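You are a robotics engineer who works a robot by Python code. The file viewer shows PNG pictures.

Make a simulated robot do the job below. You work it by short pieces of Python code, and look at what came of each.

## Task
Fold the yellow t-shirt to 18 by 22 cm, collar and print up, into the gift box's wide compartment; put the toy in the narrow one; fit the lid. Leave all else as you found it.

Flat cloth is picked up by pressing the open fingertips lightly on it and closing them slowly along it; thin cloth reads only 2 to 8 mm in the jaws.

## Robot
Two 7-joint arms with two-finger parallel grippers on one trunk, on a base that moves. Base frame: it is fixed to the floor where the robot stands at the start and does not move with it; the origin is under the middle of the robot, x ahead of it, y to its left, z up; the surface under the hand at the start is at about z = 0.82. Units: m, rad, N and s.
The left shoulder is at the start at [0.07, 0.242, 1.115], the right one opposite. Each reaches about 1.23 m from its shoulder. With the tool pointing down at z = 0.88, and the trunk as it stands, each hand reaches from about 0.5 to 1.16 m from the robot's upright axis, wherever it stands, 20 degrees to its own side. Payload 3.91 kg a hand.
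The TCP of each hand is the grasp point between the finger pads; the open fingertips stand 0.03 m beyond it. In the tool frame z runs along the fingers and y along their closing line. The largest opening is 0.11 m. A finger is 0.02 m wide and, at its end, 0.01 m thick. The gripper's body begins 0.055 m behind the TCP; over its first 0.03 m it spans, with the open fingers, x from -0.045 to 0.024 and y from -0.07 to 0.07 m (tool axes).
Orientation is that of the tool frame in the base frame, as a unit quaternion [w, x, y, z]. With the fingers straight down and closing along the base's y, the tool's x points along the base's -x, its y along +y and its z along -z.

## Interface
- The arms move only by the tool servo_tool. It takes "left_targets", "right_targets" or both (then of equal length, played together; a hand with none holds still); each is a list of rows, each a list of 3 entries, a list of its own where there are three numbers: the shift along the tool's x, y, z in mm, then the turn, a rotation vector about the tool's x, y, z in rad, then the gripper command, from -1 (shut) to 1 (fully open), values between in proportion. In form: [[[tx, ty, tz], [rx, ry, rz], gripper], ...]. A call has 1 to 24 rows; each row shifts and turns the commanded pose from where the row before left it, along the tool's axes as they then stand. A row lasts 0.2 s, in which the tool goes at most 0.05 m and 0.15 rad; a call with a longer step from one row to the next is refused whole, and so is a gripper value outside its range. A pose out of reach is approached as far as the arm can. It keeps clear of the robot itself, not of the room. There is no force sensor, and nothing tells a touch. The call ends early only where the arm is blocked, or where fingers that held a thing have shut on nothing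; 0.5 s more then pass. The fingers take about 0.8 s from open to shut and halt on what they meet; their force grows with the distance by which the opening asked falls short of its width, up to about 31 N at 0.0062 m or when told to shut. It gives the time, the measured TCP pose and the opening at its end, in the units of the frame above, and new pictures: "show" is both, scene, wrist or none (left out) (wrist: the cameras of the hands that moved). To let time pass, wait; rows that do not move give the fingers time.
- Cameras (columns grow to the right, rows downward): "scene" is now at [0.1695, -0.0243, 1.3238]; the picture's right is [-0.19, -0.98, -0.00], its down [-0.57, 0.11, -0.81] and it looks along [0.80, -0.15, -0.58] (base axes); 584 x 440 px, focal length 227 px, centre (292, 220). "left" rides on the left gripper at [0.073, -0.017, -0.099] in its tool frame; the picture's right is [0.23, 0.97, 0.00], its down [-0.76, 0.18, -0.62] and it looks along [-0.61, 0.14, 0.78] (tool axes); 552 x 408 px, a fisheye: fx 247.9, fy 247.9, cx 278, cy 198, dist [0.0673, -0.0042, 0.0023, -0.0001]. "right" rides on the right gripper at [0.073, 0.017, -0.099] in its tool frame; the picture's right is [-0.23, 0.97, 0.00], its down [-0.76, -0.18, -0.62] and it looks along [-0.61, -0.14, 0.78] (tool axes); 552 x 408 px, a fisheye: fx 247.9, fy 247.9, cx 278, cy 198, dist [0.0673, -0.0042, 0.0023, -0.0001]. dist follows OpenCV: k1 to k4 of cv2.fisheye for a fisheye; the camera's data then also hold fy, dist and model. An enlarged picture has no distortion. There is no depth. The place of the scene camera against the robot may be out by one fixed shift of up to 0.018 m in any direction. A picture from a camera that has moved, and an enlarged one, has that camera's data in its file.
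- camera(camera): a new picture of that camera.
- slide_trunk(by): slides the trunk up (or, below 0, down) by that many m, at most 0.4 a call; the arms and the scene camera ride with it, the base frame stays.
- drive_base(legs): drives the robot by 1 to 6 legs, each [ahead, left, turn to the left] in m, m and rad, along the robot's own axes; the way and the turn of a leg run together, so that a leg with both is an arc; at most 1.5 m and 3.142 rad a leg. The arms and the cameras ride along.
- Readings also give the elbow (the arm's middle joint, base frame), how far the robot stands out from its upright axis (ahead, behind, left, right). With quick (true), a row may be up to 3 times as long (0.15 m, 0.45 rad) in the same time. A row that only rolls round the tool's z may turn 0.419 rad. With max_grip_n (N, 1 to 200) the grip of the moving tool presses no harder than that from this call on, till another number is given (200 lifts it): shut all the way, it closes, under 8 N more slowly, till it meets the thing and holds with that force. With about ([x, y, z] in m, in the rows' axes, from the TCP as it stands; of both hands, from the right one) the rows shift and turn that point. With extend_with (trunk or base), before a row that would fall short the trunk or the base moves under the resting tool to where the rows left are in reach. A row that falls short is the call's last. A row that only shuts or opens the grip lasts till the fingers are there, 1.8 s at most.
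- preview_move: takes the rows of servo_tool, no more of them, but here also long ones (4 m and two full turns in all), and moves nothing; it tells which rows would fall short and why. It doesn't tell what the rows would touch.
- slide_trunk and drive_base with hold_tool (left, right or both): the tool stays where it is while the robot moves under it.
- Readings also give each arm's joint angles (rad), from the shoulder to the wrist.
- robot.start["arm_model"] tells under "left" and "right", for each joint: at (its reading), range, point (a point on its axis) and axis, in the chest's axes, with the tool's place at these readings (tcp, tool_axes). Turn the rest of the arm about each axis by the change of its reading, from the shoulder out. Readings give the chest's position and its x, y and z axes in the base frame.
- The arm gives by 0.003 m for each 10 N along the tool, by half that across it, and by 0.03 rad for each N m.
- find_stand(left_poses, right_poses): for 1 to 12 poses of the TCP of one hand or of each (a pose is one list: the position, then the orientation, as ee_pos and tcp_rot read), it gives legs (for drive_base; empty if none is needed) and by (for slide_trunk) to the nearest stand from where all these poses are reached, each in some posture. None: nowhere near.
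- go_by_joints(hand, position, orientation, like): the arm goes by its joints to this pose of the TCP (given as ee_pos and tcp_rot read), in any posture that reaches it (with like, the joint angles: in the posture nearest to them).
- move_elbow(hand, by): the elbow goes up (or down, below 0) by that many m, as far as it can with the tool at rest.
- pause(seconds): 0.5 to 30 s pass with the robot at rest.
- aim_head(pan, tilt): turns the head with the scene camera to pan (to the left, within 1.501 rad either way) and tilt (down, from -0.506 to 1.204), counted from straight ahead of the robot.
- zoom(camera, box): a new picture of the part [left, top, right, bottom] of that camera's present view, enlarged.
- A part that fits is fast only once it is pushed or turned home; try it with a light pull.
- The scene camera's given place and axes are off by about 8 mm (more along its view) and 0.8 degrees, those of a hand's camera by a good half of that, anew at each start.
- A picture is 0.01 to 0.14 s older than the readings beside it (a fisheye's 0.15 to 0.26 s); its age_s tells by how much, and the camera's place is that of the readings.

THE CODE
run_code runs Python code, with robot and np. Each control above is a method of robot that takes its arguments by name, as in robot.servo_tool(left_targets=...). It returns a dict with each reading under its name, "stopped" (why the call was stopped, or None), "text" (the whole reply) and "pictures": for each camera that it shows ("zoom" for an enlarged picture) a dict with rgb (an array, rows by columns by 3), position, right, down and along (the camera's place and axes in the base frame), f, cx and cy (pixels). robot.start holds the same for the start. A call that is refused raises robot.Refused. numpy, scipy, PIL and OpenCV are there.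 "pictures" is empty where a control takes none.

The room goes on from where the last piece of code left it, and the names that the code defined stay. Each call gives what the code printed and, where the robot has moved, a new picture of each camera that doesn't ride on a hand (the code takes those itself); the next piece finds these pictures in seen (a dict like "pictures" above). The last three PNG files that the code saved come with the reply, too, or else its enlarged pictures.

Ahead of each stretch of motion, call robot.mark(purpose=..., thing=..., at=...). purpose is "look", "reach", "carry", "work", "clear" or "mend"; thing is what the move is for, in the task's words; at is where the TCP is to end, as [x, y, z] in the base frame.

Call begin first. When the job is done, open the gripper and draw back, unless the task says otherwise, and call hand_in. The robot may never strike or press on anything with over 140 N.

Request:
begin()

```text
The code runs in /workdir/runs/start0.
t: 0.0
left_ee_pos: [0.6355, 0.0853, 1.0267]
left_tcp_rot: [0.0, 0.0, 1.0, 0.001]
left_grip_width: 0.1099
left_joint angles: [1.552, 0.698, -1.328, 2.091, -1.475, 1.775, -1.74]
left_elbow: [0.508, 0.562, 1.116]
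right_ee_pos: [0.5732, -0.4597, 1.0412]
right_tcp_rot: [0.0, -0.001, 1.0, -0.002]
right_grip_width: 0.1099
right_joint angles: [1.948, 1.415, -1.716, 2.171, -1.403, 1.723, -2.379]
right_elbow: [0.183, -0.771, 1.154]
trunk travel left (down, up): [-0.56, 0.38]
robot x, y, heading: [0.0027, 0.0004, -0.001]
stands out: [0.69, 0.27, 0.65, 0.86]
chest position: [0.0088, -0.0026, 1.1144]
chest axes: [[1.0, 0.0, -0.0079], [0.0, 1.0, 0.0023], [0.0079, -0.0023, 1.0]]
head pan, tilt: [-0.192, 0.616]
at 0 s; pictures: scene
```

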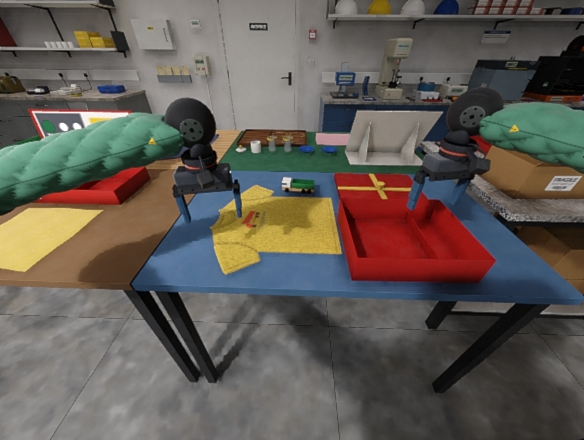

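```python
from PIL import Image
import json
print(robot.start.keys())
def sv(p,name):
    Image.fromarray(p['rgb']).save(name)
r=robot.zoom(camera='scene',box=[190,160,370,295]); z1=r['pictures']['zoom']; sv(z1,'z1.png')
print({k:v for k,v in z1.items() if k!='rgb'}, z1['rgb'].shape)
r=robot.zoom(camera='scene',box=[320,160,510,300]); z2=r['pictures']['zoom']; sv(z2,'z2.png')
r=robot.camera(camera='left'); l0=r['pictures']['left']; sv(l0,'l0.png')
print({k:v for k,v in l0.items() if k!='rgb'})
print(robot.start['arm_model'])
print({k:v for k,v in robot.start['pictures']['scene'].items() if k!='rgb'})
```

```text
dict_keys(['stopped', 'text', 't', 'left_ee_pos', 'left_tcp_rot', 'left_grip_width', 'left_joint angles', 'left_elbow', 'right_ee_pos', 'right_tcp_rot', 'right_grip_width', 'right_joint angles', 'right_elbow', 'trunk travel left (down, up)', 'robot x, y, heading', 'stands out', 'chest position', 'chest axes', 'head pan, tilt', 'pictures', 'arm_model'])
{'position': array([ 0.1695, -0.0243,  1.3238]), 'right': array([-1.912e-01, -9.815e-01, -8.000e-04]), 'down': array([-0.574 ,  0.1125, -0.8111]), 'along': array([ 0.7962, -0.1547, -0.585 ]), 'f': 735.4, 'cx': 330.9, 'cy': 195.7, 'age_s': 0.09} (440, 584, 3)
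{'position': array([0.5624, 0.0673, 1.1252]), 'right': array([-0.2284,  0.9735,  0.0022]), 'down': array([0.7614, 0.1772, 0.6236]), 'along': array([ 0.6067,  0.1442, -0.7817]), 'f': 247.9, 'cx': 278.0, 'cy': 198.0, 'fy': 247.9, 'dist': array([ 0.0673, -0.0042,  0.0023, -0.0001]), 'model': 'fisheye', 'age_s': 0.227}
{'left': {'at': [1.55177, 0.69796, -1.32802, 2.09073, -1.47445, 1.77552, -1.74079], 'range': [[-1.15192, 2.96706], [-0.40143, 2.56563], [-2.56563, 2.56563], [0.03491, 2.51327], [-2.86234, 2.86234], [-2.00713, 2.00713], [-3.00197, 3.00197]], 'point': [[0.0612, 0.1584, 0.0009], [0.0612, 0.2451, 0.0007], [0.1855, 0.3493, -0.001], [0.4988, 0.565, 0.004], [0.5611, 0.418, 0.0414], [0.6164, 0.0907, 0.1124], [0.6172, 0.0905, 0.0574]], 'axis': [[0.0, -1.0, 0.0023], [0.0111, 0.0023, 0.9999], [-0.7661, -0.6426, 0.01], [0.1437, -0.1865, -0.9719], [-0.163, 0.9642, -0.2091], [0.9854, 0.1697, 0.0141], [-0.0149, 0.0035, 0.9999]], 'slides': [False, False, False, False, False, False, False], 'tcp': [0.6192, 0.09, -0.0776], 'tool_axes': [[-0.9999, -0.0006, -0.0149], [-0.0005, 1.0, -0.0035], [0.0149, -0.0035, -0.9999]]}, 'right': {'at': [1.94796, 1.41564, -1.71618, 2.17206, -1.40255, 1.72299, -2.37958], 'range': [[-1.15192, 2.96706], [-0.40143, 2.56563], [-2.56563, 2.56563], [0.03491, 2.51327], [-2.86234, 2.86234], [-2.00713, 2.00713], [-3.00197, 3.00197]], 'point': [[0.0612, -0.1533, 0.0016], [0.0612, -0.2399, 0.0018], [0.0844, -0.4002, 0.0116], [0.1743, -0.7685, 0.043], [0.3124, -0.686, 0.0749], [0.5538, -0.4534, 0.1284], [0.5546, -0.4538, 0.0734]], 'axis': [[0.0, -1.0, 0.0023], [0.3756, -0.0021, -0.9268], [0.1432, -0.9879, 0.0603], [-0.2389, 0.0246, 0.9707], [0.711, 0.6853, 0.1576], [-0.692, 0.7217, -0.0162], [0.0156, -0.0075, -0.9999]], 'slides': [False, False, False, False,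 False, False, False], 'tcp': [0.5568, -0.4548, -0.0616], 'tool_axes': [[-0.9999, -0.0024, -0.0156], [-0.0023, 1.0, -0.0075], [0.0156, -0.0075, -0.9999]]}}
{'position': array([ 0.1695, -0.0243,  1.3238]), 'right': array([-1.912e-01, -9.815e-01, -8.000e-04]), 'down': array([-0.574 ,  0.1125, -0.8111]), 'along': array([ 0.7962, -0.1547, -0.585 ]), 'f': 226.7, 'cx': 292.0, 'cy': 220.0, 'age_s': 0.09}
at 0 s; pictures: z1.png, z2.png, l0.png
```

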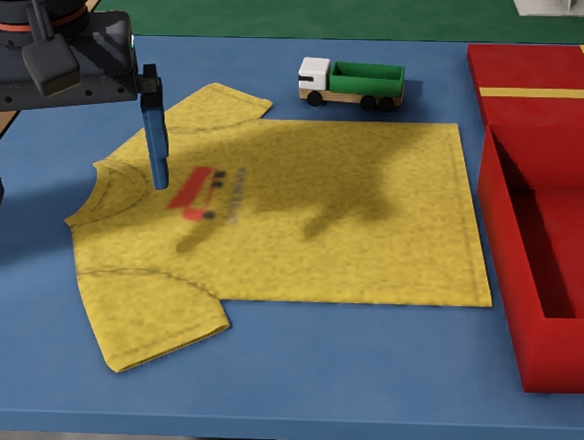

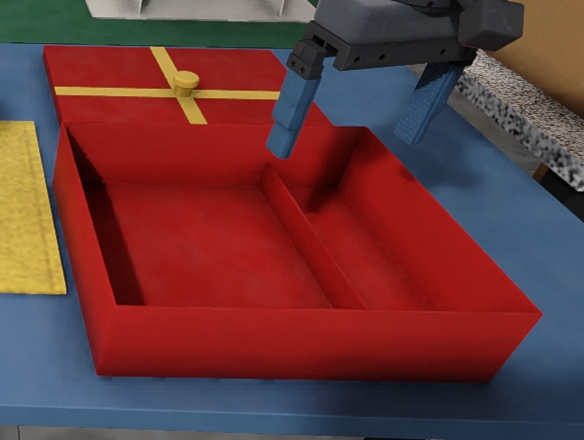

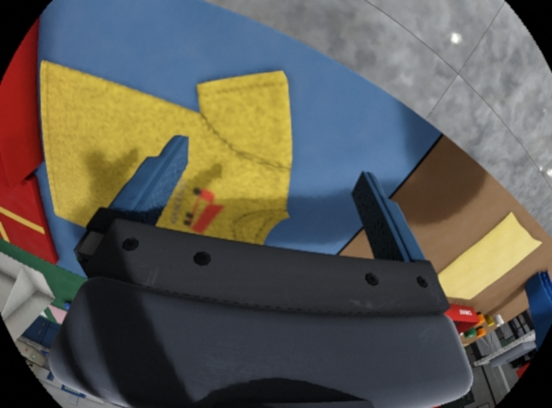

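```python
import cv2
from scipy.spatial.transform import Rotation as Rot
np.set_printoptions(precision=4,suppress=True)
def ray(p,u,v):
    if p.get('model')=='fisheye':
        K=np.array([[p['f'],0,p['cx']],[0,p['fy'],p['cy']],[0,0,1]])
        x,y=cv2.fisheye.undistortPoints(np.array([[[u,v]]],float),K,np.array(p['dist'],float))[0,0]
    else:
        x,y=(u-p['cx'])/p['f'],(v-p['cy'])/p['f']
    d=x*np.array(p['right'])+y*np.array(p['down'])+np.array(p['along'])
    return d/np.linalg.norm(d)
def onz(p,u,v,z=0.82):
    d=ray(p,u,v); o=np.array(p['position'])
    return o+d*(z-o[2])/d[2]
def proj(p,X):
    X=np.atleast_2d(np.array(X,float))-np.array(p['position'])
    c=np.stack([X@np.array(p['right']),X@np.array(p['down']),X@np.array(p['along'])],1)
    if p.get('model')=='fisheye':
        r=np.hypot(c[:,0],c[:,1]); th=np.arctan2(r,c[:,2]); k=p['dist']
        td=th*(1+k[0]*th**2+k[1]*th**4+k[2]*th**6+k[3]*th**8)
        s=td/np.maximum(r,1e-9)
        return np.stack([p['cx']+p['f']*c[:,0]*s,p['cy']+p['fy']*c[:,1]*s],1)
    return np.stack([p['cx']+p['f']*c[:,0]/c[:,2],p['cy']+p['f']*c[:,1]/c[:,2]],1)
def tri(obs):
    A=np.zeros((3,3));b=np.zeros(3)
    for p,u,v in obs:
        d=ray(p,u,v);M=np.eye(3)-np.outer(d,d);A+=M;b+=M@np.array(p['position'])
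    X=np.linalg.solve(A,b)
    return X,[np.linalg.norm(np.cross(X-np.array(p['position']),ray(p,u,v))) for p,u,v in obs]
def ortho(p,x0,x1,y0,y1,z=0.82,s=1000,grid=0.05):
    # image: up=+x, left=+y
    H=int((x1-x0)*s);W=int((y1-y0)*s)
    xs=x1-np.arange(H)/s; ys=y1-np.arange(W)/s
    X,Y=np.meshgrid(xs,ys,indexing='ij')
    P=np.stack([X.ravel(),Y.ravel(),np.full(X.size,z)],1)
    uv=proj(p,P).astype(np.float32)
    im=cv2.remap(np.ascontiguousarray(p['rgb']),uv[:,0].reshape(H,W),uv[:,1].reshape(H,W),cv2.INTER_CUBIC)
    if grid:
        ov=im.copy()
        for x in np.arange(np.ceil(x0/grid)*grid,x1,grid):
            r=int(round((x1-x)*s)); cv2.line(ov,(0,r),(W,r),(255,255,255),1); cv2.putText(im,'%.2f'%x,(2,r-2),0,0.4,(255,255,255),1);cv2.putText(ov,'%.2f'%x,(2,r-2),0,0.4,(255,255,255),1)
        for y in np.arange(np.ceil(y0/grid)*grid,y1,grid):
            c=int(round((y1-y)*s)); cv2.line(ov,(c,0),(c,H),(255,255,255),1); cv2.putText(im,'%.2f'%y,(c+2,12),0,0.4,(255,255,255),1);cv2.putText(ov,'%.2f'%y,(c+2,12),0,0.4,(255,255,255),1)
        im=cv2.addWeighted(im,0.7,ov,0.3,0)
    return im
r=robot.camera(camera='right'); r0=r['pictures']['right']; sv(r0,'r0.png')
s0=robot.start['pictures']['scene']
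for nm,uv in dict(hem_near=(492,306),hem_far=(458,124),pit_near=(220,299),pit_far=(262,118),slv_near_low=(230,325),slv_near_top=(117,372),slv_far_low=(272,103),slv_far_top=(217,83),neck_near=(66,221),neck_far=(94,164),sh_near=(77,275)).items():
    print(nm,onz(z1,*uv))
for nm,uv in dict(hem_near=(42,61),pit_near=(201,112),slv_near_low=(198,84),slv_near_top=(285,71),neck_near=(289,215),hem_far=(56,215)).items():
    print(nm,onz(l0,*uv))
Image.fromarray(ortho(z1,0.4,1.1,-0.3,0.35,s=1300)).save('o1.png')
Image.fromarray(ortho(l0,0.4,1.1,-0.3,0.35,s=1300)).save('o2.png')
```

```text
hem_near [ 0.6458 -0.2758  0.82  ]
hem_far [ 0.985  -0.3581  0.82  ]
pit_near [ 0.7062 -0.0177  0.82  ]
pit_far [ 1.0523 -0.0996  0.82  ]
slv_near_low [ 0.6692 -0.0245  0.82  ]
slv_near_top [0.6313 0.0777 0.82  ]
slv_far_low [ 1.092  -0.1185  0.82  ]
slv_far_top [ 1.169  -0.0461  0.82  ]
neck_near [0.8647 0.1424 0.82  ]
neck_far [0.9782 0.1192 0.82  ]
sh_near [0.7693 0.1228 0.82  ]
hem_near [ 0.6324 -0.2609  0.82  ]
pit_near [ 0.6835 -0.0057  0.82  ]
slv_near_low [ 0.6472 -0.013   0.82  ]
slv_near_top [0.6112 0.0879 0.82  ]
neck_near [0.8305 0.1498 0.82  ]
hem_far [ 0.9544 -0.3348  0.82  ]
at 0 s; pictures: r0.png, o1.png, o2.png
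```

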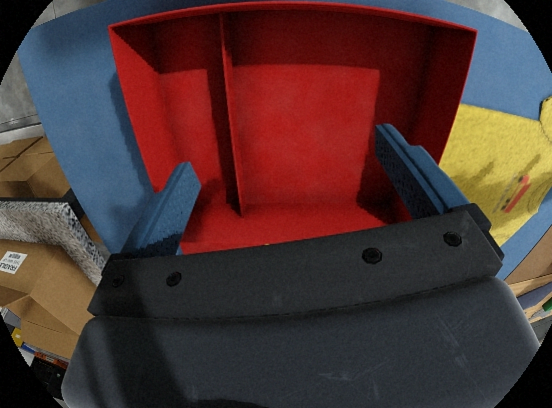

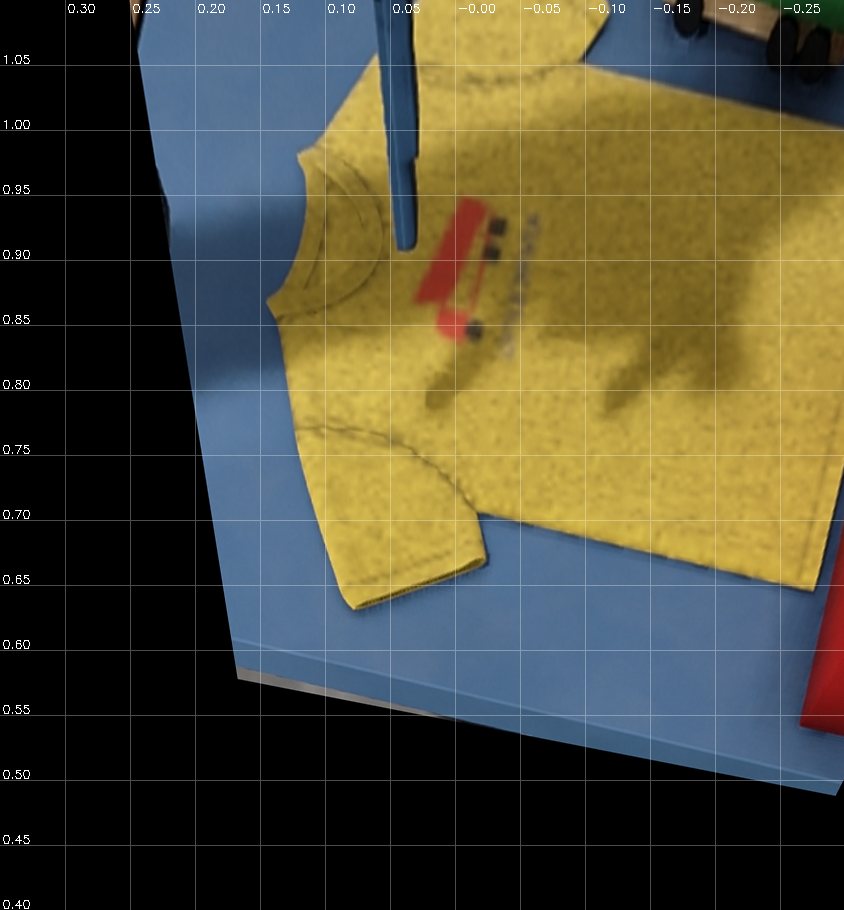

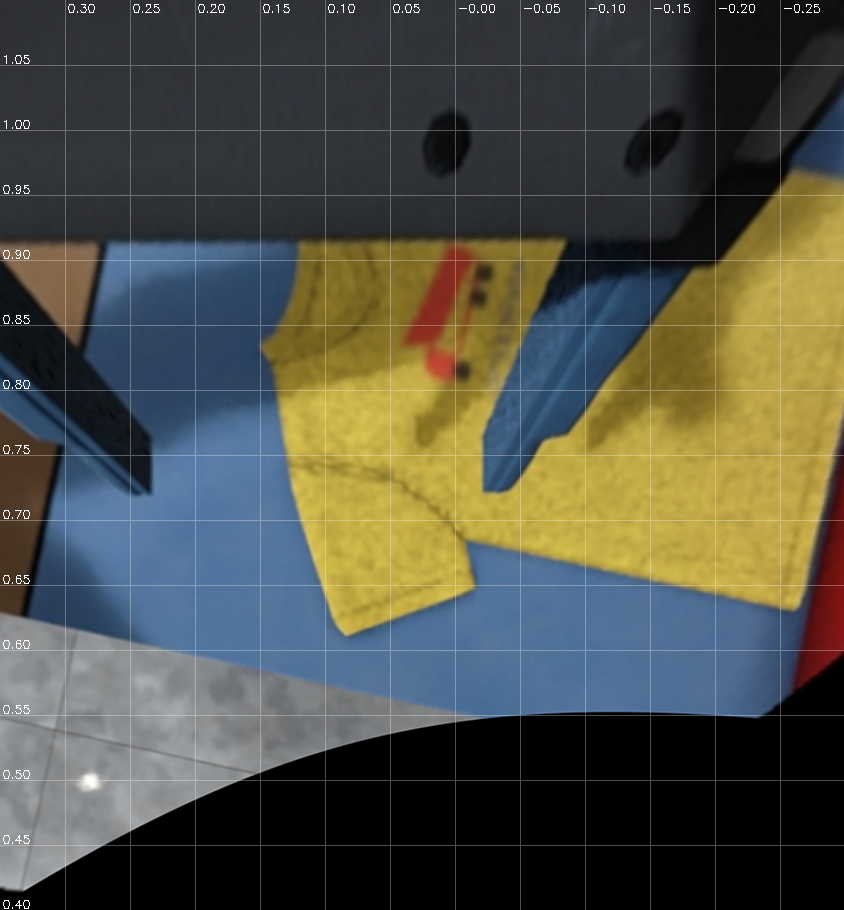

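```python
def zm(cam,box,name=None):
    p=robot.zoom(camera=cam,box=[int(b) for b in box])['pictures']['zoom']
    if name: Image.fromarray(p['rgb']).resize((p['rgb'].shape[1]*2,p['rgb'].shape[0]*2),Image.LANCZOS).save(name)
    return p
za=zm('scene',[195,205,292,278],'a.png')
zb=zm('scene',[255,160,352,233],'b.png')
zc=zm('scene',[330,160,427,233],'c.png')
```

```text
at 0 s; pictures: a.png, b.png, c.png
```

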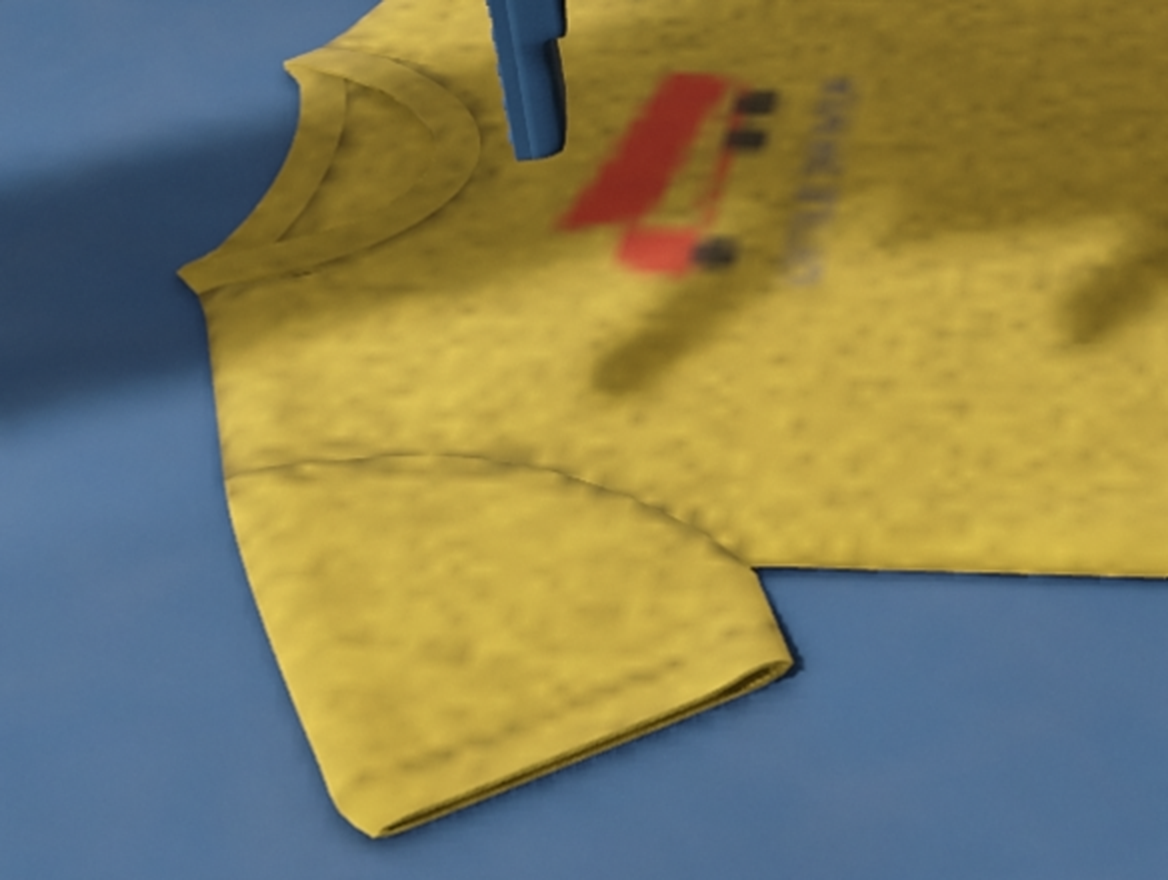

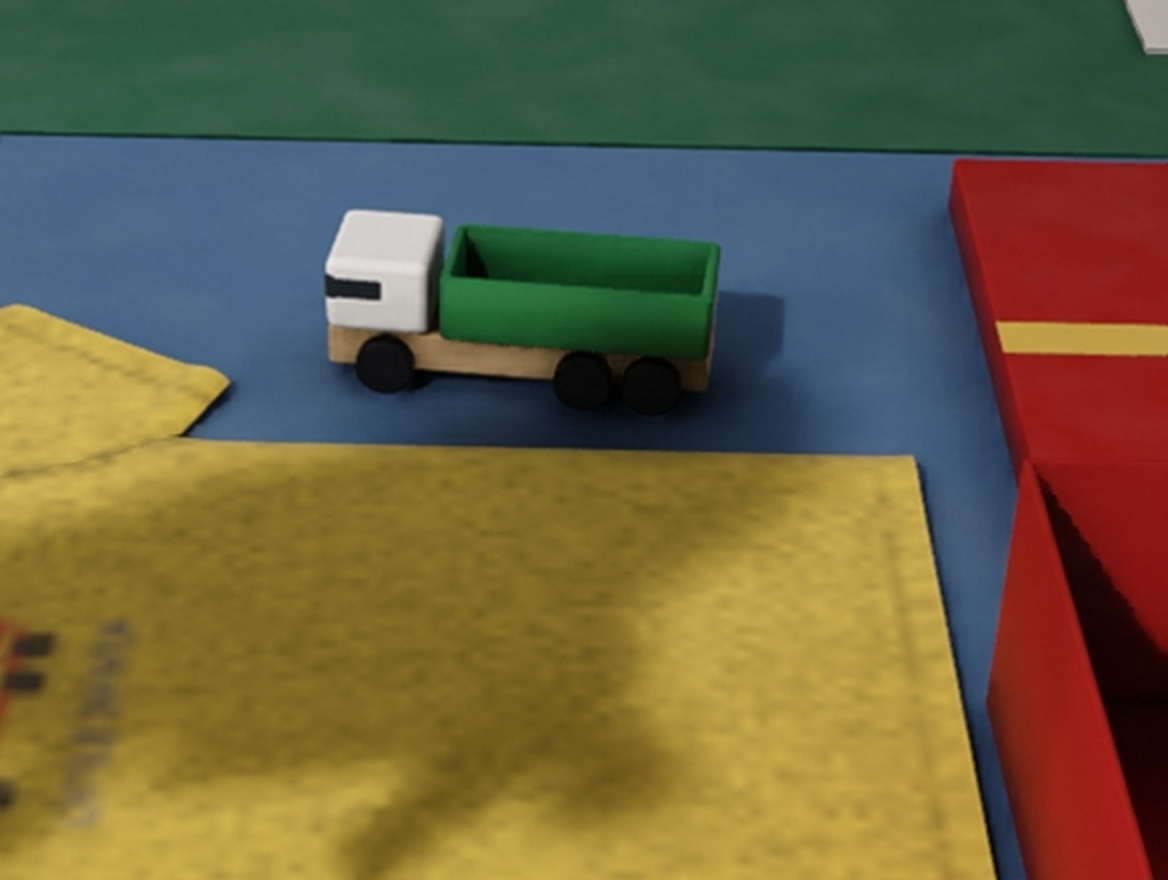

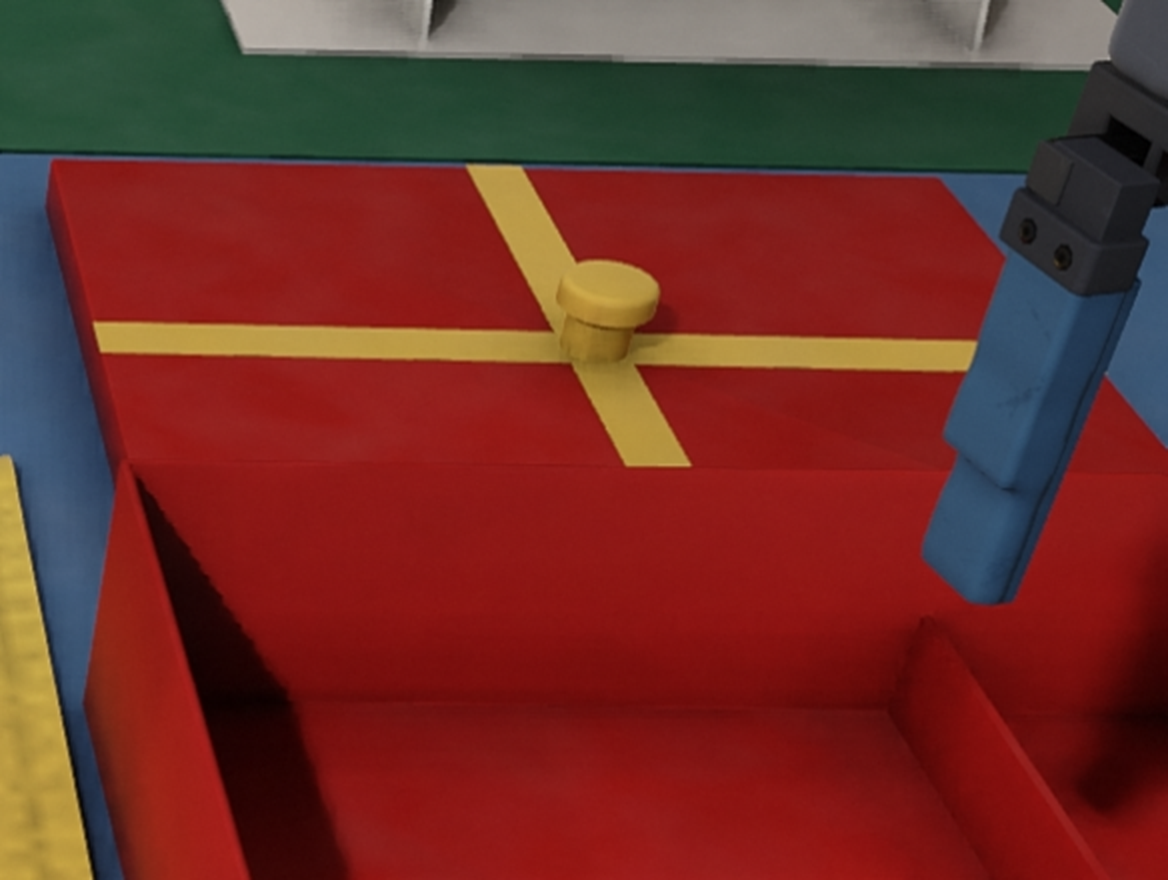

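```python
zl=zm('left',[20,30,320,252],'a.png')
zr=zm('right',[90,0,500,303],'b.png')
zd=zm('scene',[335,190,500,314],'c.png')
for p in (zl,zr,zd): print({k:v for k,v in p.items() if k!='rgb'},p['rgb'].shape)
```

```text
{'position': array([0.5624, 0.0673, 1.1252]), 'right': array([-0.2284,  0.9735,  0.0022]), 'down': array([0.7614, 0.1772, 0.6236]), 'along': array([ 0.6067,  0.1442, -0.7817]), 'f': 224.2, 'cx': 480.6, 'cy': 480.6, 'age_s': 0.227} (552, 552, 3)
{'position': array([ 0.5006, -0.4426,  1.1398]), 'right': array([ 0.2244,  0.9745, -0.0018]), 'down': array([ 0.7618, -0.1742,  0.6239]), 'along': array([ 0.6077, -0.1414, -0.7814]), 'f': 208.2, 'cx': 238.5, 'cy': 354.9, 'age_s': 0.189} (552, 552, 3)
{'position': array([ 0.1695, -0.0243,  1.3238]), 'right': array([-0.1912, -0.9815, -0.0008]), 'down': array([-0.574 ,  0.1125, -0.8111]), 'along': array([ 0.7962, -0.1547, -0.585 ]), 'f': 802.3, 'cx': -152.2, 'cy': 106.7, 'age_s': 0.09} (440, 584, 3)
at 0 s; pictures: a.png, b.png, c.png
```

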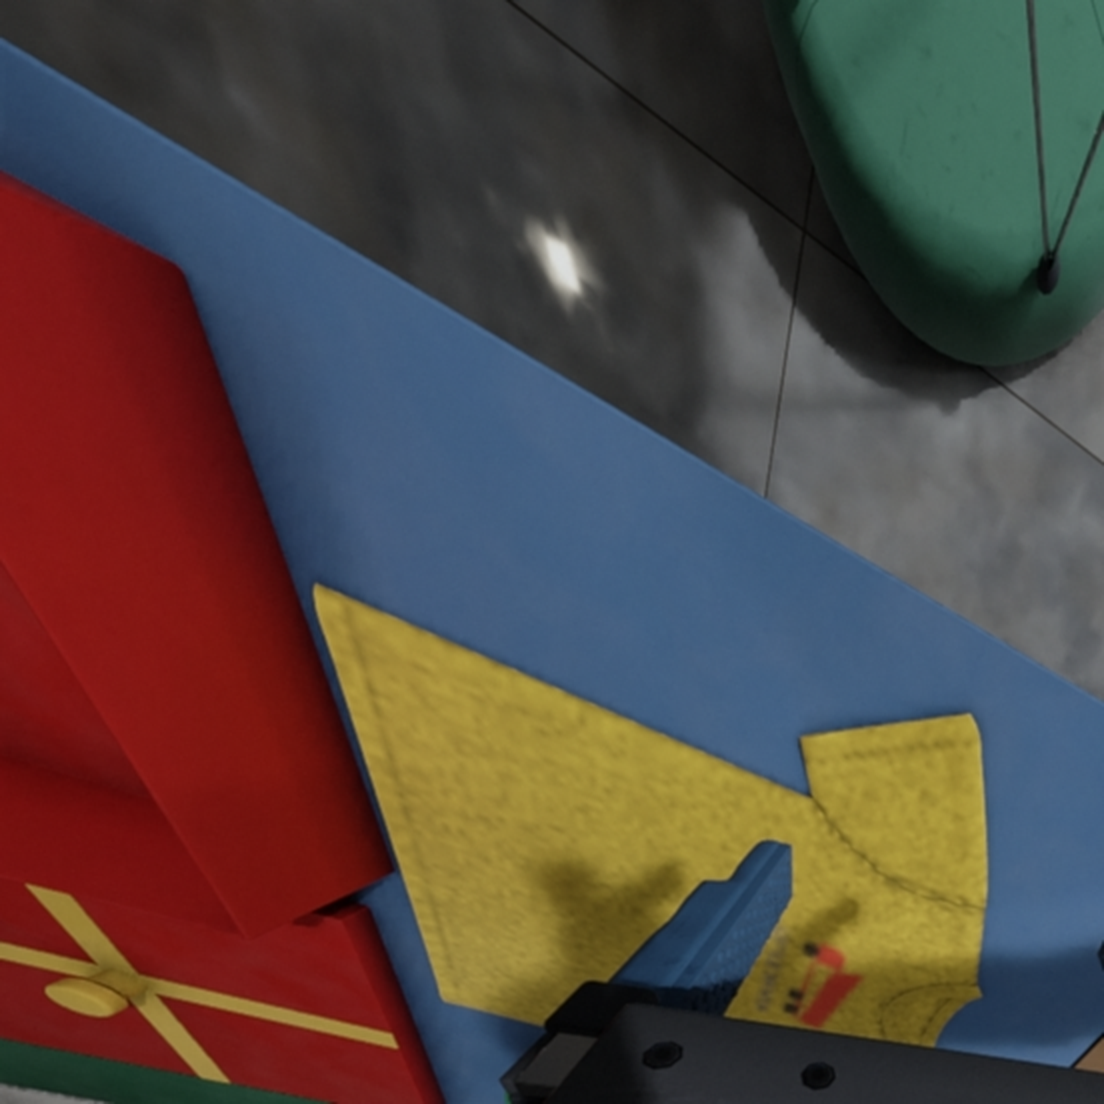

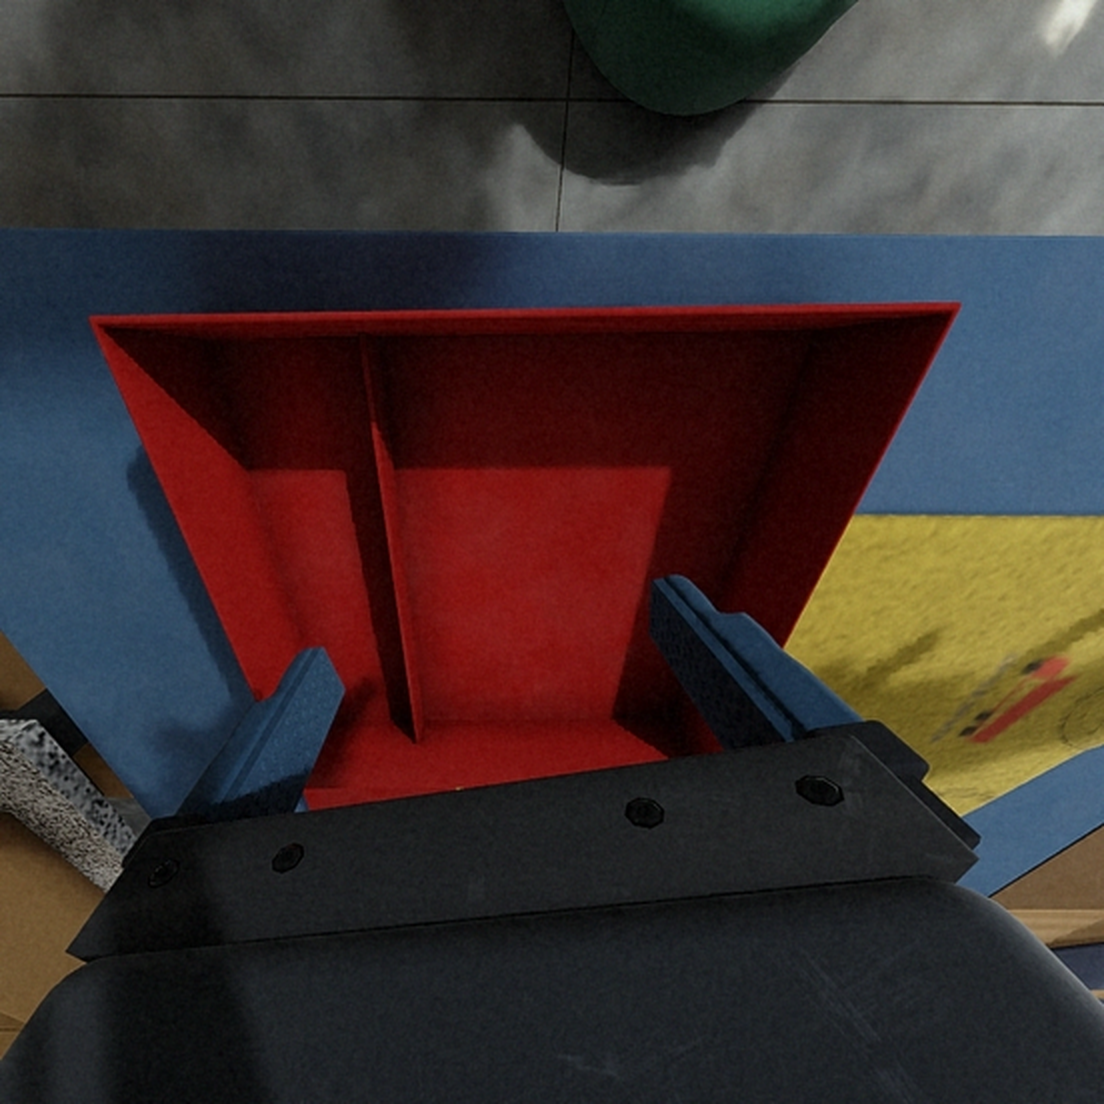

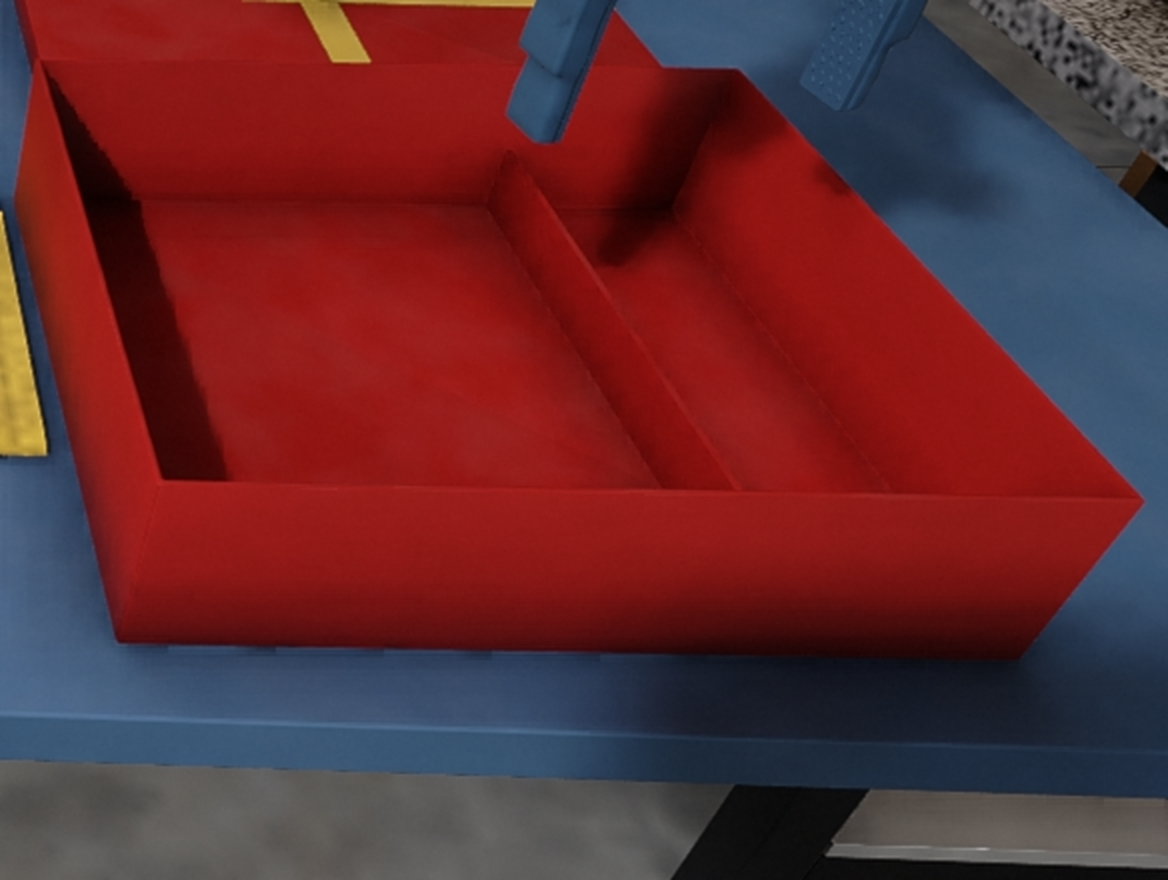

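```python
from scipy.optimize import least_squares
def q2R(q): return Rot.from_quat([q[1],q[2],q[3],q[0]]).as_matrix()
def corr(p,c):
    # c: shift (right,down,along), rotvec in camera axes
    A=np.stack([p['right'],p['down'],p['along']],1).astype(float)
    U,_,Vt=np.linalg.svd(A);A=U@Vt
    q=dict(p); q['position']=np.array(p['position'])+A@c[:3]
    B=A@Rot.from_rotvec(c[3:6]).as_matrix()
    q['right'],q['down'],q['along']=B.T
    return q
pics=dict(zl=('left',zl),zr=('right',zr),za=('scene',za),zb=('scene',zb),zc=('scene',zc),zd=('scene',zd))
S=robot.start
LP,LR=np.array(S['left_ee_pos']),q2R(S['left_tcp_rot']);RP,RR=np.array(S['right_ee_pos']),q2R(S['right_tcp_rot'])
flat=dict(hem_near=[('zl',316,584),('zd',47,456)],hem_far=[('zl',442,1001),('zb',916,456)],pit_near=[('zl',814,797),('za',752,567)],
 slv_low=[('zl',801,736),('za',793,662)],slv_top=[('zl',972,713),('za',378,837)],neck_near=[('zl',981,996),('za',178,272)],sh=[('zl',985,907),('za',226,478)],
 w1=[('zl',811,948),('za',714,253),('zr',1033,666)],w2=[('zl',791,1007),('za',756,102),('zr',967,733)])
boxo=[((0,0,0),'zl',180,266),((0,0,0),'zd',117,641),((1,0,0),'zl',393,872),((1,0,0),'zd',15,200),((1,0,0),'zc',84,703),((1,0,1),'zl',247,937),((1,0,1),'zd',39,60),((1,0,1),'zc',125,460),
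 ((0,0,1),'zr',961,303),((0,0,1),'zd',160,481),((0,1,1),'zr',89,317),((0,1,1),'zd',1144,499),((1,1,1),'zd',738,69),((0,1,0),'zd',1019,659)]
free=dict(div=[('zr',417,742),('zd',511,150)],knob=[('zl',85,997),('zc',608,283)])
known=[(RP+RR@[0.01,0.06,0.03],'zc',991,603),(RP+RR@[-0.01,0.065,0.03],'zc',923,556),(LP+LR@[0.01,-0.06,0.03],'za',540,159),(RP+RR@[0.01,-0.06,0.03],'zd',845,109),
 (LP+LR@[0.01,-0.055,0.03],'zl',791,847),(LP+LR@[-0.01,-0.055,0.03],'zl',792,895),(RP+RR@[0.01,0.055,0.03],'zr',652,582),(RP+RR@[-0.01,0.055,0.03],'zr',650,634),(RP+RR@[0.01,-0.055,0.03],'zr',323,648),(RP+RR@[-0.01,-0.055,0.03],'zr',345,688)]
def unpack(x):
    C=dict(scene=x[0:6],left=x[6:12],right=x[12:18]);zt=x[18];bx=x[19:25]
    F={k:x[25+2*i:27+2*i] for i,k in enumerate(flat)};n=25+2*len(flat)
    G={k:x[n+3*i:n+3+3*i] for i,k in enumerate(free)}
    return C,zt,bx,F,G
def boxpt(bx,zt,a):
    e1=np.array([np.cos(bx[2]),np.sin(bx[2]),0]);e2=np.array([np.sin(bx[2]),-np.cos(bx[2]),0])
    return np.array([bx[0],bx[1],zt])+e1*a[0]*bx[3]+e2*a[1]*bx[4]+np.array([0,0,a[2]*bx[5]])
def res(x,verb=False):
    C,zt,bx,F,G=unpack(x);P={k:corr(p,C[c]) for k,(c,p) in pics.items()};out=[]
    def add(X,k,u,v,s=2.0,nm=''):
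        e=(proj(P[k],X)[0]*2-[u,v]);out.extend(e/s)
        if verb: print(nm,k,e.round(1))
    for n,o in flat.items():
        for k,u,v in o: add([*F[n],zt+0.003],k,u,v,2.5,n)
    for a,k,u,v in boxo: add(boxpt(bx,zt,a),k,u,v,2,a)
    for n,o in free.items():
        for k,u,v in o: add(G[n],k,u,v,3,n)
    for X,k,u,v in known: add(X,k,u,v,7 if pics[k][0]=='scene' else 4,'tip')
    out.extend(C['scene']/np.array([.012]*3+[.012]*3));out.extend(C['left']/np.array([.003]*3+[.006]*3));out.extend(C['right']/np.array([.003]*3+[.006]*3));out.append((zt-0.82)/0.01)
    return np.array(out)
x0=np.r_[np.zeros(18),0.82,0.53,-0.26,-0.23,0.3,0.33,0.09,np.concatenate([onz(pics[o[0][0]][1],o[0][1]/2,o[0][2]/2)[:2] for o in flat.values()]),0.75,-0.55,0.86,0.95,-0.55,0.88]
sol=least_squares(res,x0);res(sol.x,True)
C,zt,bx,F,G=unpack(sol.x);sd=np.sqrt(np.diag(np.linalg.inv(sol.jac.T@sol.jac)))
print(C,zt,sd[18],bx,sd[19:25],F,G)
```

```text
hem_near zl [-1.2 -2.3]
hem_near zd [-2.2 -3.2]
hem_far zl [ 1.4 -1. ]
hem_far zb [ 0.5 -0.4]
pit_near zl [-1.3 -0.3]
pit_near za [-0.5 -0.1]
slv_low zl [0.1 1.7]
slv_low za [0.3 1. ]
slv_top zl [-1.8 -0.4]
slv_top za [-0.7 -0. ]
neck_near zl [0.4 0.4]
neck_near za [0.1 0.1]
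sh zl [0.3 1.2]
sh za [0.2 0.5]
w1 zl [0.2 2.2]
w1 za [0.5 1. ]
w1 zr [0.7 0.7]
w2 zl [-0.5  2.1]
w2 za [ 0.4 -0. ]
w2 zr [ 1.2 -1.3]
(0, 0, 0) zl [ 0.3 -0.4]
(0, 0, 0) zd [ 1.3 -0.3]
(1, 0, 0) zl [ 0.9 -2.4]
(1, 0, 0) zd [-0.1  1.5]
(1, 0, 0) zc [ 1.5 -0.3]
(1, 0, 1) zl [0.2 1.1]
(1, 0, 1) zd [-1.5 -1.5]
(1, 0, 1) zc [-1.  -0.5]
(0, 0, 1) zr [-0.3  0.8]
(0, 0, 1) zd [-0.3  0.4]
(0, 1, 1) zr [-0.6  0. ]
(0, 1, 1) zd [0.3 1.1]
(1, 1, 1) zd [0.  0.9]
(0, 1, 0) zd [-0.9 -0.2]
div zr [1.1 1.7]
div zd [0.6 1. ]
knob zl [-0.5  2.4]
knob zc [0.  1.2]
tip zc [ 6.4 -2.8]
tip zc [-4.1 -5.6]
tip za [-0.  -0.4]
tip zd [ 2.1 -2.8]
tip zl [ 1.5 -4.2]
tip zl [0.9 2.6]
tip zr [-2.3 -3.9]
tip zr [-2.2 -0.1]
tip zr [ 1.1 -1.5]
tip zr [2.7 3.5]
{'scene': array([-0.0102,  0.0016, -0.01  , -0.0203,  0.0044, -0.007 ]), 'left': array([ 0.0022, -0.0015, -0.0052,  0.0021, -0.005 ,  0.0041]), 'right': array([-0.003 ,  0.0014,  0.0032, -0.0051,  0.0021, -0.0046])} 0.8188173264400376 0.001464670937175313 [ 0.5238 -0.255  -0.2107  0.2886  0.3488  0.0892] [0.001  0.0008 0.0031 0.0012 0.0012 0.0006] {'hem_near': array([ 0.6232, -0.2621]), 'hem_far': array([ 0.9475, -0.3395]), 'pit_near': array([ 0.6787, -0.0066]), 'slv_low': array([ 0.6431, -0.0145]), 'slv_top': array([0.6061, 0.0853]), 'neck_near': array([0.8316, 0.1504]), 'sh': array([0.738 , 0.1295]), 'w1': array([ 0.8116, -0.0051]), 'w2': array([ 0.8879, -0.023 ])} {'div': array([ 0.7485, -0.5577,  0.8606]), 'knob': array([ 0.9556, -0.5624,  0.8649])}
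at 0 s; pictures: none, as the robot has not moved
```

```python
CAL=C; ZT=zt
def cp(cam,p): return corr(p,CAL[cam])
TH=-0.222
EA=np.array([np.cos(TH),np.sin(TH),0]);EB=np.array([-np.sin(TH),np.cos(TH),0]);EZ=np.array([0,0,1.])
O=np.array([*(F['hem_near']+F['hem_far'])/2,ZT])
def W(a,b,h=0): return O+a*EA+b*EB+h*EZ
def T(X): X=np.array(X)-O; return np.array([X@EA,X@EB,X[2]])
def top(p,a0,a1,b0,b1,h=0.003,s=1200,grid=0.05):
    H=int((a1-a0)*s);Wd=int((b1-b0)*s)
    A,B=np.meshgrid(a1-np.arange(H)/s,b1-np.arange(Wd)/s,indexing='ij')
    P=O+A.reshape(-1,1)*EA+B.reshape(-1,1)*EB+h*EZ
    uv=(proj(p,P)-0.5).astype(np.float32)
    im=cv2.remap(np.ascontiguousarray(p['rgb']),uv[:,0].reshape(H,Wd),uv[:,1].reshape(H,Wd),cv2.INTER_CUBIC)
    if grid:
        ov=im.copy()
        for x in np.arange(np.ceil(a0/grid)*grid,a1,grid):
            r=int(round((a1-x)*s)); cv2.line(ov,(0,r),(Wd,r),(255,255,255),1)
            for q in (im,ov): cv2.putText(q,'%.2f'%x,(2,r-2),0,0.45,(255,255,255),1)
        for y in np.arange(np.ceil(b0/grid)*grid,b1,grid):
            c=int(round((b1-y)*s)); cv2.line(ov,(c,0),(c,H),(255,255,255),1)
            for q in (im,ov): cv2.putText(q,'%.2f'%y,(c+2,12),0,0.45,(255,255,255),1)
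        im=cv2.addWeighted(im,0.7,ov,0.3,0)
    return im
zz=zm('scene',[130,150,360,323])
Image.fromarray(top(cp('scene',zz),-0.4,0.5,-0.1,0.75)).save('a.png')
z1c=cp('scene',z1)
for nm,uv in dict(hem_near=(492,306),hem_far=(458,124),pit_near=(220,299),pit_far=(262,118),slv_near_low=(230,325),slv_near_top=(117,372),slv_far_low=(272,103),slv_far_top=(217,83),neck_near=(66,221),neck_far=(94,164),sh_near=(77,275)).items():
    print(nm,T(onz(z1c,*uv,ZT+0.003)))
for a in [(0,0,0),(1,0,0),(0,1,0),(1,1,0)]: print(a,T(boxpt(bx,zt,a)))
print(T([*G['div']]),T(G['knob']))
zbc=cp('scene',zb)
for uv in [(386,392),(583,409),(652,414)]: print(T(onz(zbc,uv[0]/2,uv[1]/2,ZT)))
print('robot',T([0,0,ZT]),T(LP),T(RP))
```

```text
hem_near [-0.1674  0.0011  0.003 ]
hem_far [ 0.1659 -0.0023  0.003 ]
pit_near [-0.1679  0.2624  0.003 ]
pit_far [0.1701 0.2574 0.003 ]
slv_near_low [-0.2012  0.248   0.003 ]
slv_near_top [-0.2594  0.3381  0.003 ]
slv_far_low [0.2104 0.2478 0.003 ]
slv_far_top [0.2642 0.332  0.003 ]
neck_near [-0.0556  0.4479  0.003 ]
neck_far [0.0542 0.4489 0.003 ]
sh_near [-0.1398  0.4098  0.003 ]
(0, 0, 0) [-0.2652 -0.0129  0.    ]
(1, 0, 0) [ 0.0233 -0.0096  0.    ]
(0, 1, 0) [-0.2613 -0.3617  0.    ]
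(1, 1, 0) [ 0.0273 -0.3584  0.    ]
[ 0.0206 -0.2587  0.0418] [ 0.2237 -0.2177  0.0461]
[0.2086 0.1888 0.    ]
[0.1994 0.1161 0.    ]
[0.1968 0.0909 0.    ]
robot [-0.8323  0.1205  0.    ] [-0.2312  0.3436  0.2079] [-0.172  -0.2017  0.2224]
at 0 s; pictures: a.png
```

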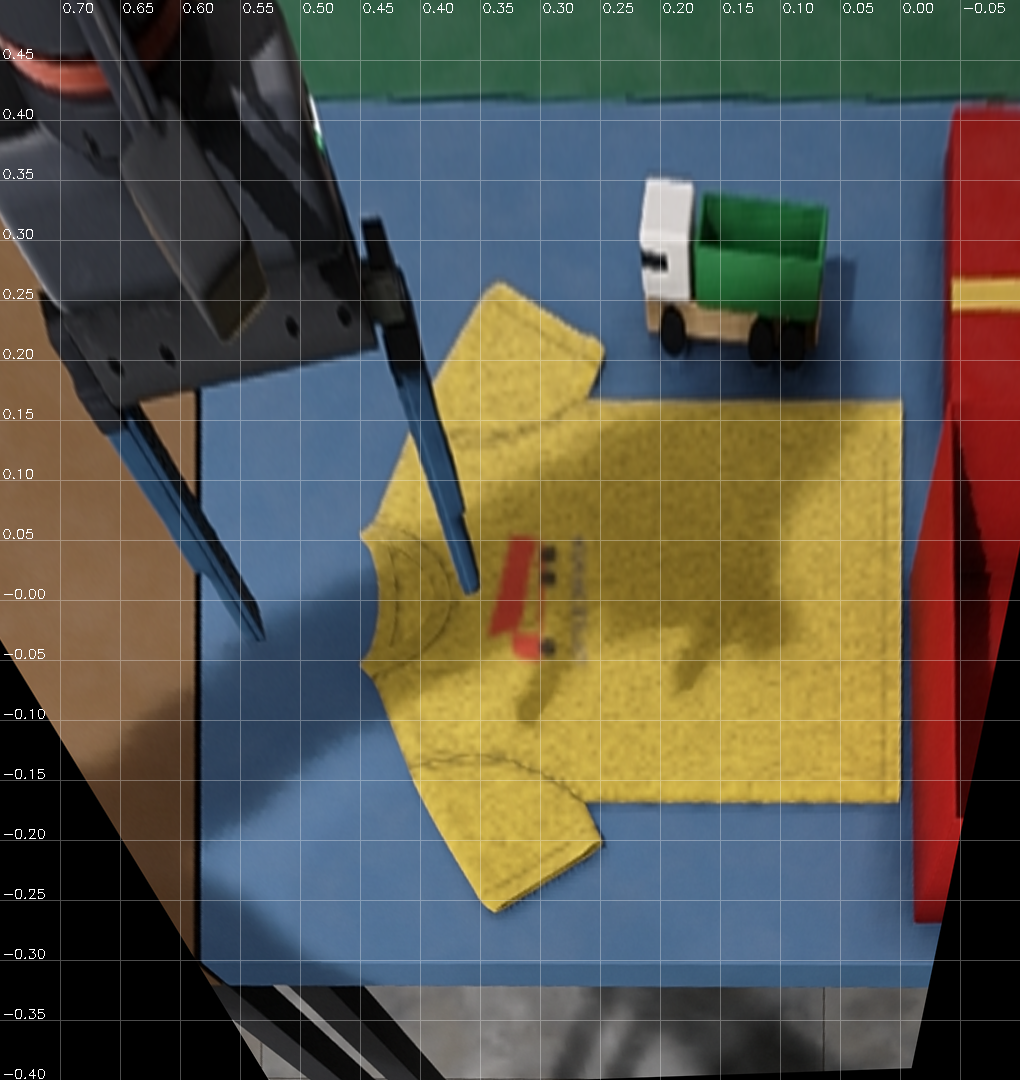

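```python
from scipy.spatial.transform import Slerp
from scipy.interpolate import PchipInterpolator
def ori(cam_deg,lean_a=0,lean_b=0):
    """tool down; camera side at cam_deg in table axes (0=+a, 90=+b); the hand's top leans toward +a / +b by degrees"""
    t=np.radians(cam_deg); x=np.cos(t)*EA+np.sin(t)*EB; z=-EZ; R=np.stack([x,np.cross(z,x),z],1)
    return Rot.from_rotvec(np.radians(lean_a)*EB-np.radians(lean_b)*EA).as_matrix()@R
def tip(a,b,h,R): return W(a,b,h)-R[:,2]*0.03     # TCP for a fingertip place
def gw(w): return float(np.clip(2*w/0.11-1,-1,1))
CMD={h:[np.array(S[h+'_ee_pos']),q2R(S[h+'_tcp_rot']),0.11] for h in ('left','right')}
def rows_from(h,poses):
    p,R,_=CMD[h];rows=[]
    for P,Q,w in poses:
        rows.append([list(map(float,R.T@(P-p)*1000)),list(map(float,Rot.from_matrix(R.T@Q).as_rotvec())),gw(w)]);p,R=P,Q
    return rows
def path(h,keys,n,ease=True):
    """keys: (time 0..1,(a,b,h) of the fingertips,R,opening) -> n smooth poses from the commanded pose"""
    p,R,w=CMD[h]
    ts=[0]+[k[0] for k in keys];Ps=[T(p+R[:,2]*0.03)]+[np.array(k[1],float) for k in keys];Rs=[R]+[k[2] for k in keys];ws=[w]+[k[3] for k in keys]
    u=np.arange(1,n+1)/n
    if ease: u=0.55*u+0.45*(0.5-0.5*np.cos(np.pi*u))
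    u=np.clip(u,0,1)
    P=PchipInterpolator(ts,np.array(Ps))(u);Q=Slerp(ts,Rot.from_matrix(np.array(Rs)))(u).as_matrix();w=np.interp(u,ts,ws)
    return [(tip(*P[i],Q[i]),Q[i],w[i]) for i in range(n)]
def chk(h,poses):
    rr=rows_from(h,poses);return max(np.linalg.norm(r[0]) for r in rr),max(np.linalg.norm(r[1]) for r in rr)
def status(r):
    for h in ('left','right'):
        p=np.array(r[h+'_ee_pos']);R=q2R(r[h+'_tcp_rot'])
        print(h,'tip',T(p+R[:,2]*0.03),'err mm',(T(p)-T(CMD[h][0])).__mul__(1000).round(1),'rot err',round(np.linalg.norm(Rot.from_matrix(CMD[h][1].T@R).as_rotvec()),3),'w',r[h+'_grip_width'],'q',r[h+'_joint angles'])
    print('t',r['t'],'stopped',r['stopped'],'chest',r['chest position'])
def play(L=None,R=None,show=None,**kw):
    global last
    d={h:p for h,p in (('left',L),('right',R)) if p is not None}
    for h,p in d.items():
        m=chk(h,p); assert m[0]<=50 and m[1]<=0.15,(h,m)
    n=len(next(iter(d.values())))
    for i in range(0,n,24):
        a={h+'_targets':rows_from(h,p[i:i+24]) for h,p in d.items()}
        if show and i+24>=n: a['show']=show
        last=robot.servo_tool(**a,**kw)
        for h,p in d.items(): CMD[h]=list(p[i:i+24][-1])
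        if last['stopped']:
            print(last['text']);break
    status(last);return last
def prev(L=None,R=None):
    d={h+'_targets':rows_from(h,p) for h,p in (('left',L),('right',R)) if p is not None}
    r=robot.preview_move(**d);print(r['text']);return r
def K(a,b,h,R,w): return (tip(a,b,h,R),R,w)
def seq(cam,b): return [K(0.09,b,0.12,ori(cam),0.05),K(0.09,b,0.002,ori(cam),0.05),K(0.11,b+0.04,0.18,ori(cam,-10),0),K(0.15,b+0.06,0.35,ori(cam,-20),0),K(0.0,b+0.06,0.25,ori(cam,-25),0),K(-0.12,b+0.06,0.14,ori(cam,-30),0),K(-0.22,b+0.06,0.02,ori(cam,-35),0)]
r=prev(seq(-90,0.40),seq(90,0.04))
print(r.keys())
```

```text
every row is in reach
dict_keys(['stopped', 'text', 'every row is in reach', 'pictures'])
at 0 s; pictures: scene
```

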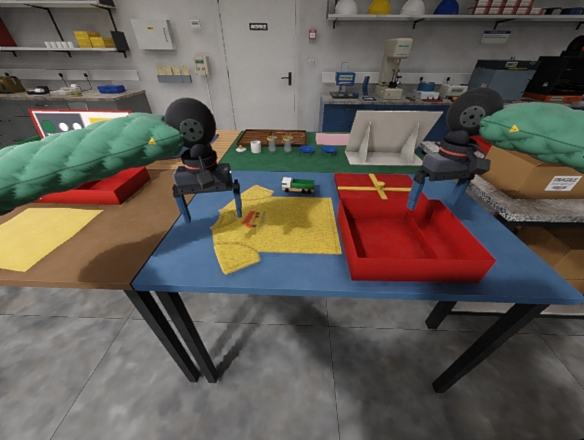

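```python
robot.mark(purpose='reach',thing='yellow t-shirt',at=list(map(float,W(0.09,0.40,0.03))))
L=path('left',[(0.7,(0.04,0.395,0.12),ori(-90),0.05),(1,(0.09,0.398,0.03),ori(-90),0.05)],18)
R=path('right',[(0.7,(0.06,0.025,0.14),ori(90),0.05),(1,(0.09,0.042,0.03),ori(90),0.05)],18)
print(chk('left',L),chk('right',R))
r=play(L,R,show='wrist')
def sv2(p,name,k=2): Image.fromarray(p['rgb']).resize((p['rgb'].shape[1]*k,p['rgb'].shape[0]*k),Image.LANCZOS).save(name)
sv2(r['pictures']['left'],'a.png');sv2(r['pictures']['right'],'b.png')
hovL,hovR=r['pictures']['left'],r['pictures']['right']
```

```text
(np.float64(27.808614070241322), np.float64(0.13415987661963003)) (np.float64(34.1326967441752), np.float64(0.17852203012954157))
Traceback (most recent call last):
  File "code8", line 6, in <module>
    r=play(L,R,show='wrist')
  File "code7", line 36, in play
    m=chk(h,p); assert m[0]<=50 and m[1]<=0.15,(h,m)
                       ^^^^^^^^^^^^^^^^^^^^^^^
AssertionError: ('right', (np.float64(34.1326967441752), np.float64(0.17852203012954157)))
at 0 s; pictures: none, as the robot has not moved
```

```python
robot.mark(purpose='reach',thing='yellow t-shirt',at=list(map(float,W(0.09,0.40,0.03))))
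L=path('left',[(0.7,(0.04,0.395,0.12),ori(-100),0.06),(1,(0.09,0.398,0.03),ori(-90),0.05)],20)
R=path('right',[(0.7,(0.06,0.025,0.14),ori(103),0.06),(1,(0.09,0.042,0.03),ori(90),0.05)],20)
print(chk('left',L),chk('right',R))
r=play(L,R,show='wrist')
def sv2(p,name,k=2): Image.fromarray(p['rgb']).resize((p['rgb'].shape[1]*k,p['rgb'].shape[0]*k),Image.LANCZOS).save(name)
sv2(r['pictures']['left'],'a.png');sv2(r['pictures']['right'],'b.png')
hovL,hovR=r['pictures']['left'],r['pictures']['right']
```

```text
(np.float64(25.019857030828092), np.float64(0.10517681836168817)) (np.float64(30.851992214603804), np.float64(0.14043468844907642))
left tip [0.0889 0.3991 0.0315] err mm [-1.2  1.   1.5] rot err 0.004 w 0.0497 q [1.456, 0.386, -1.431, 1.225, -1.714, 1.616, -0.965]
right tip [0.0891 0.043  0.0316] err mm [-0.9  1.   1.6] rot err 0.001 w 0.051 q [1.717, 0.756, -1.852, 1.536, -1.466, 1.388, -0.593]
t 5.3 stopped None chest [0.0131, -0.0017, 1.1131]
at 5 s; pictures: scene, a.png, b.png
```

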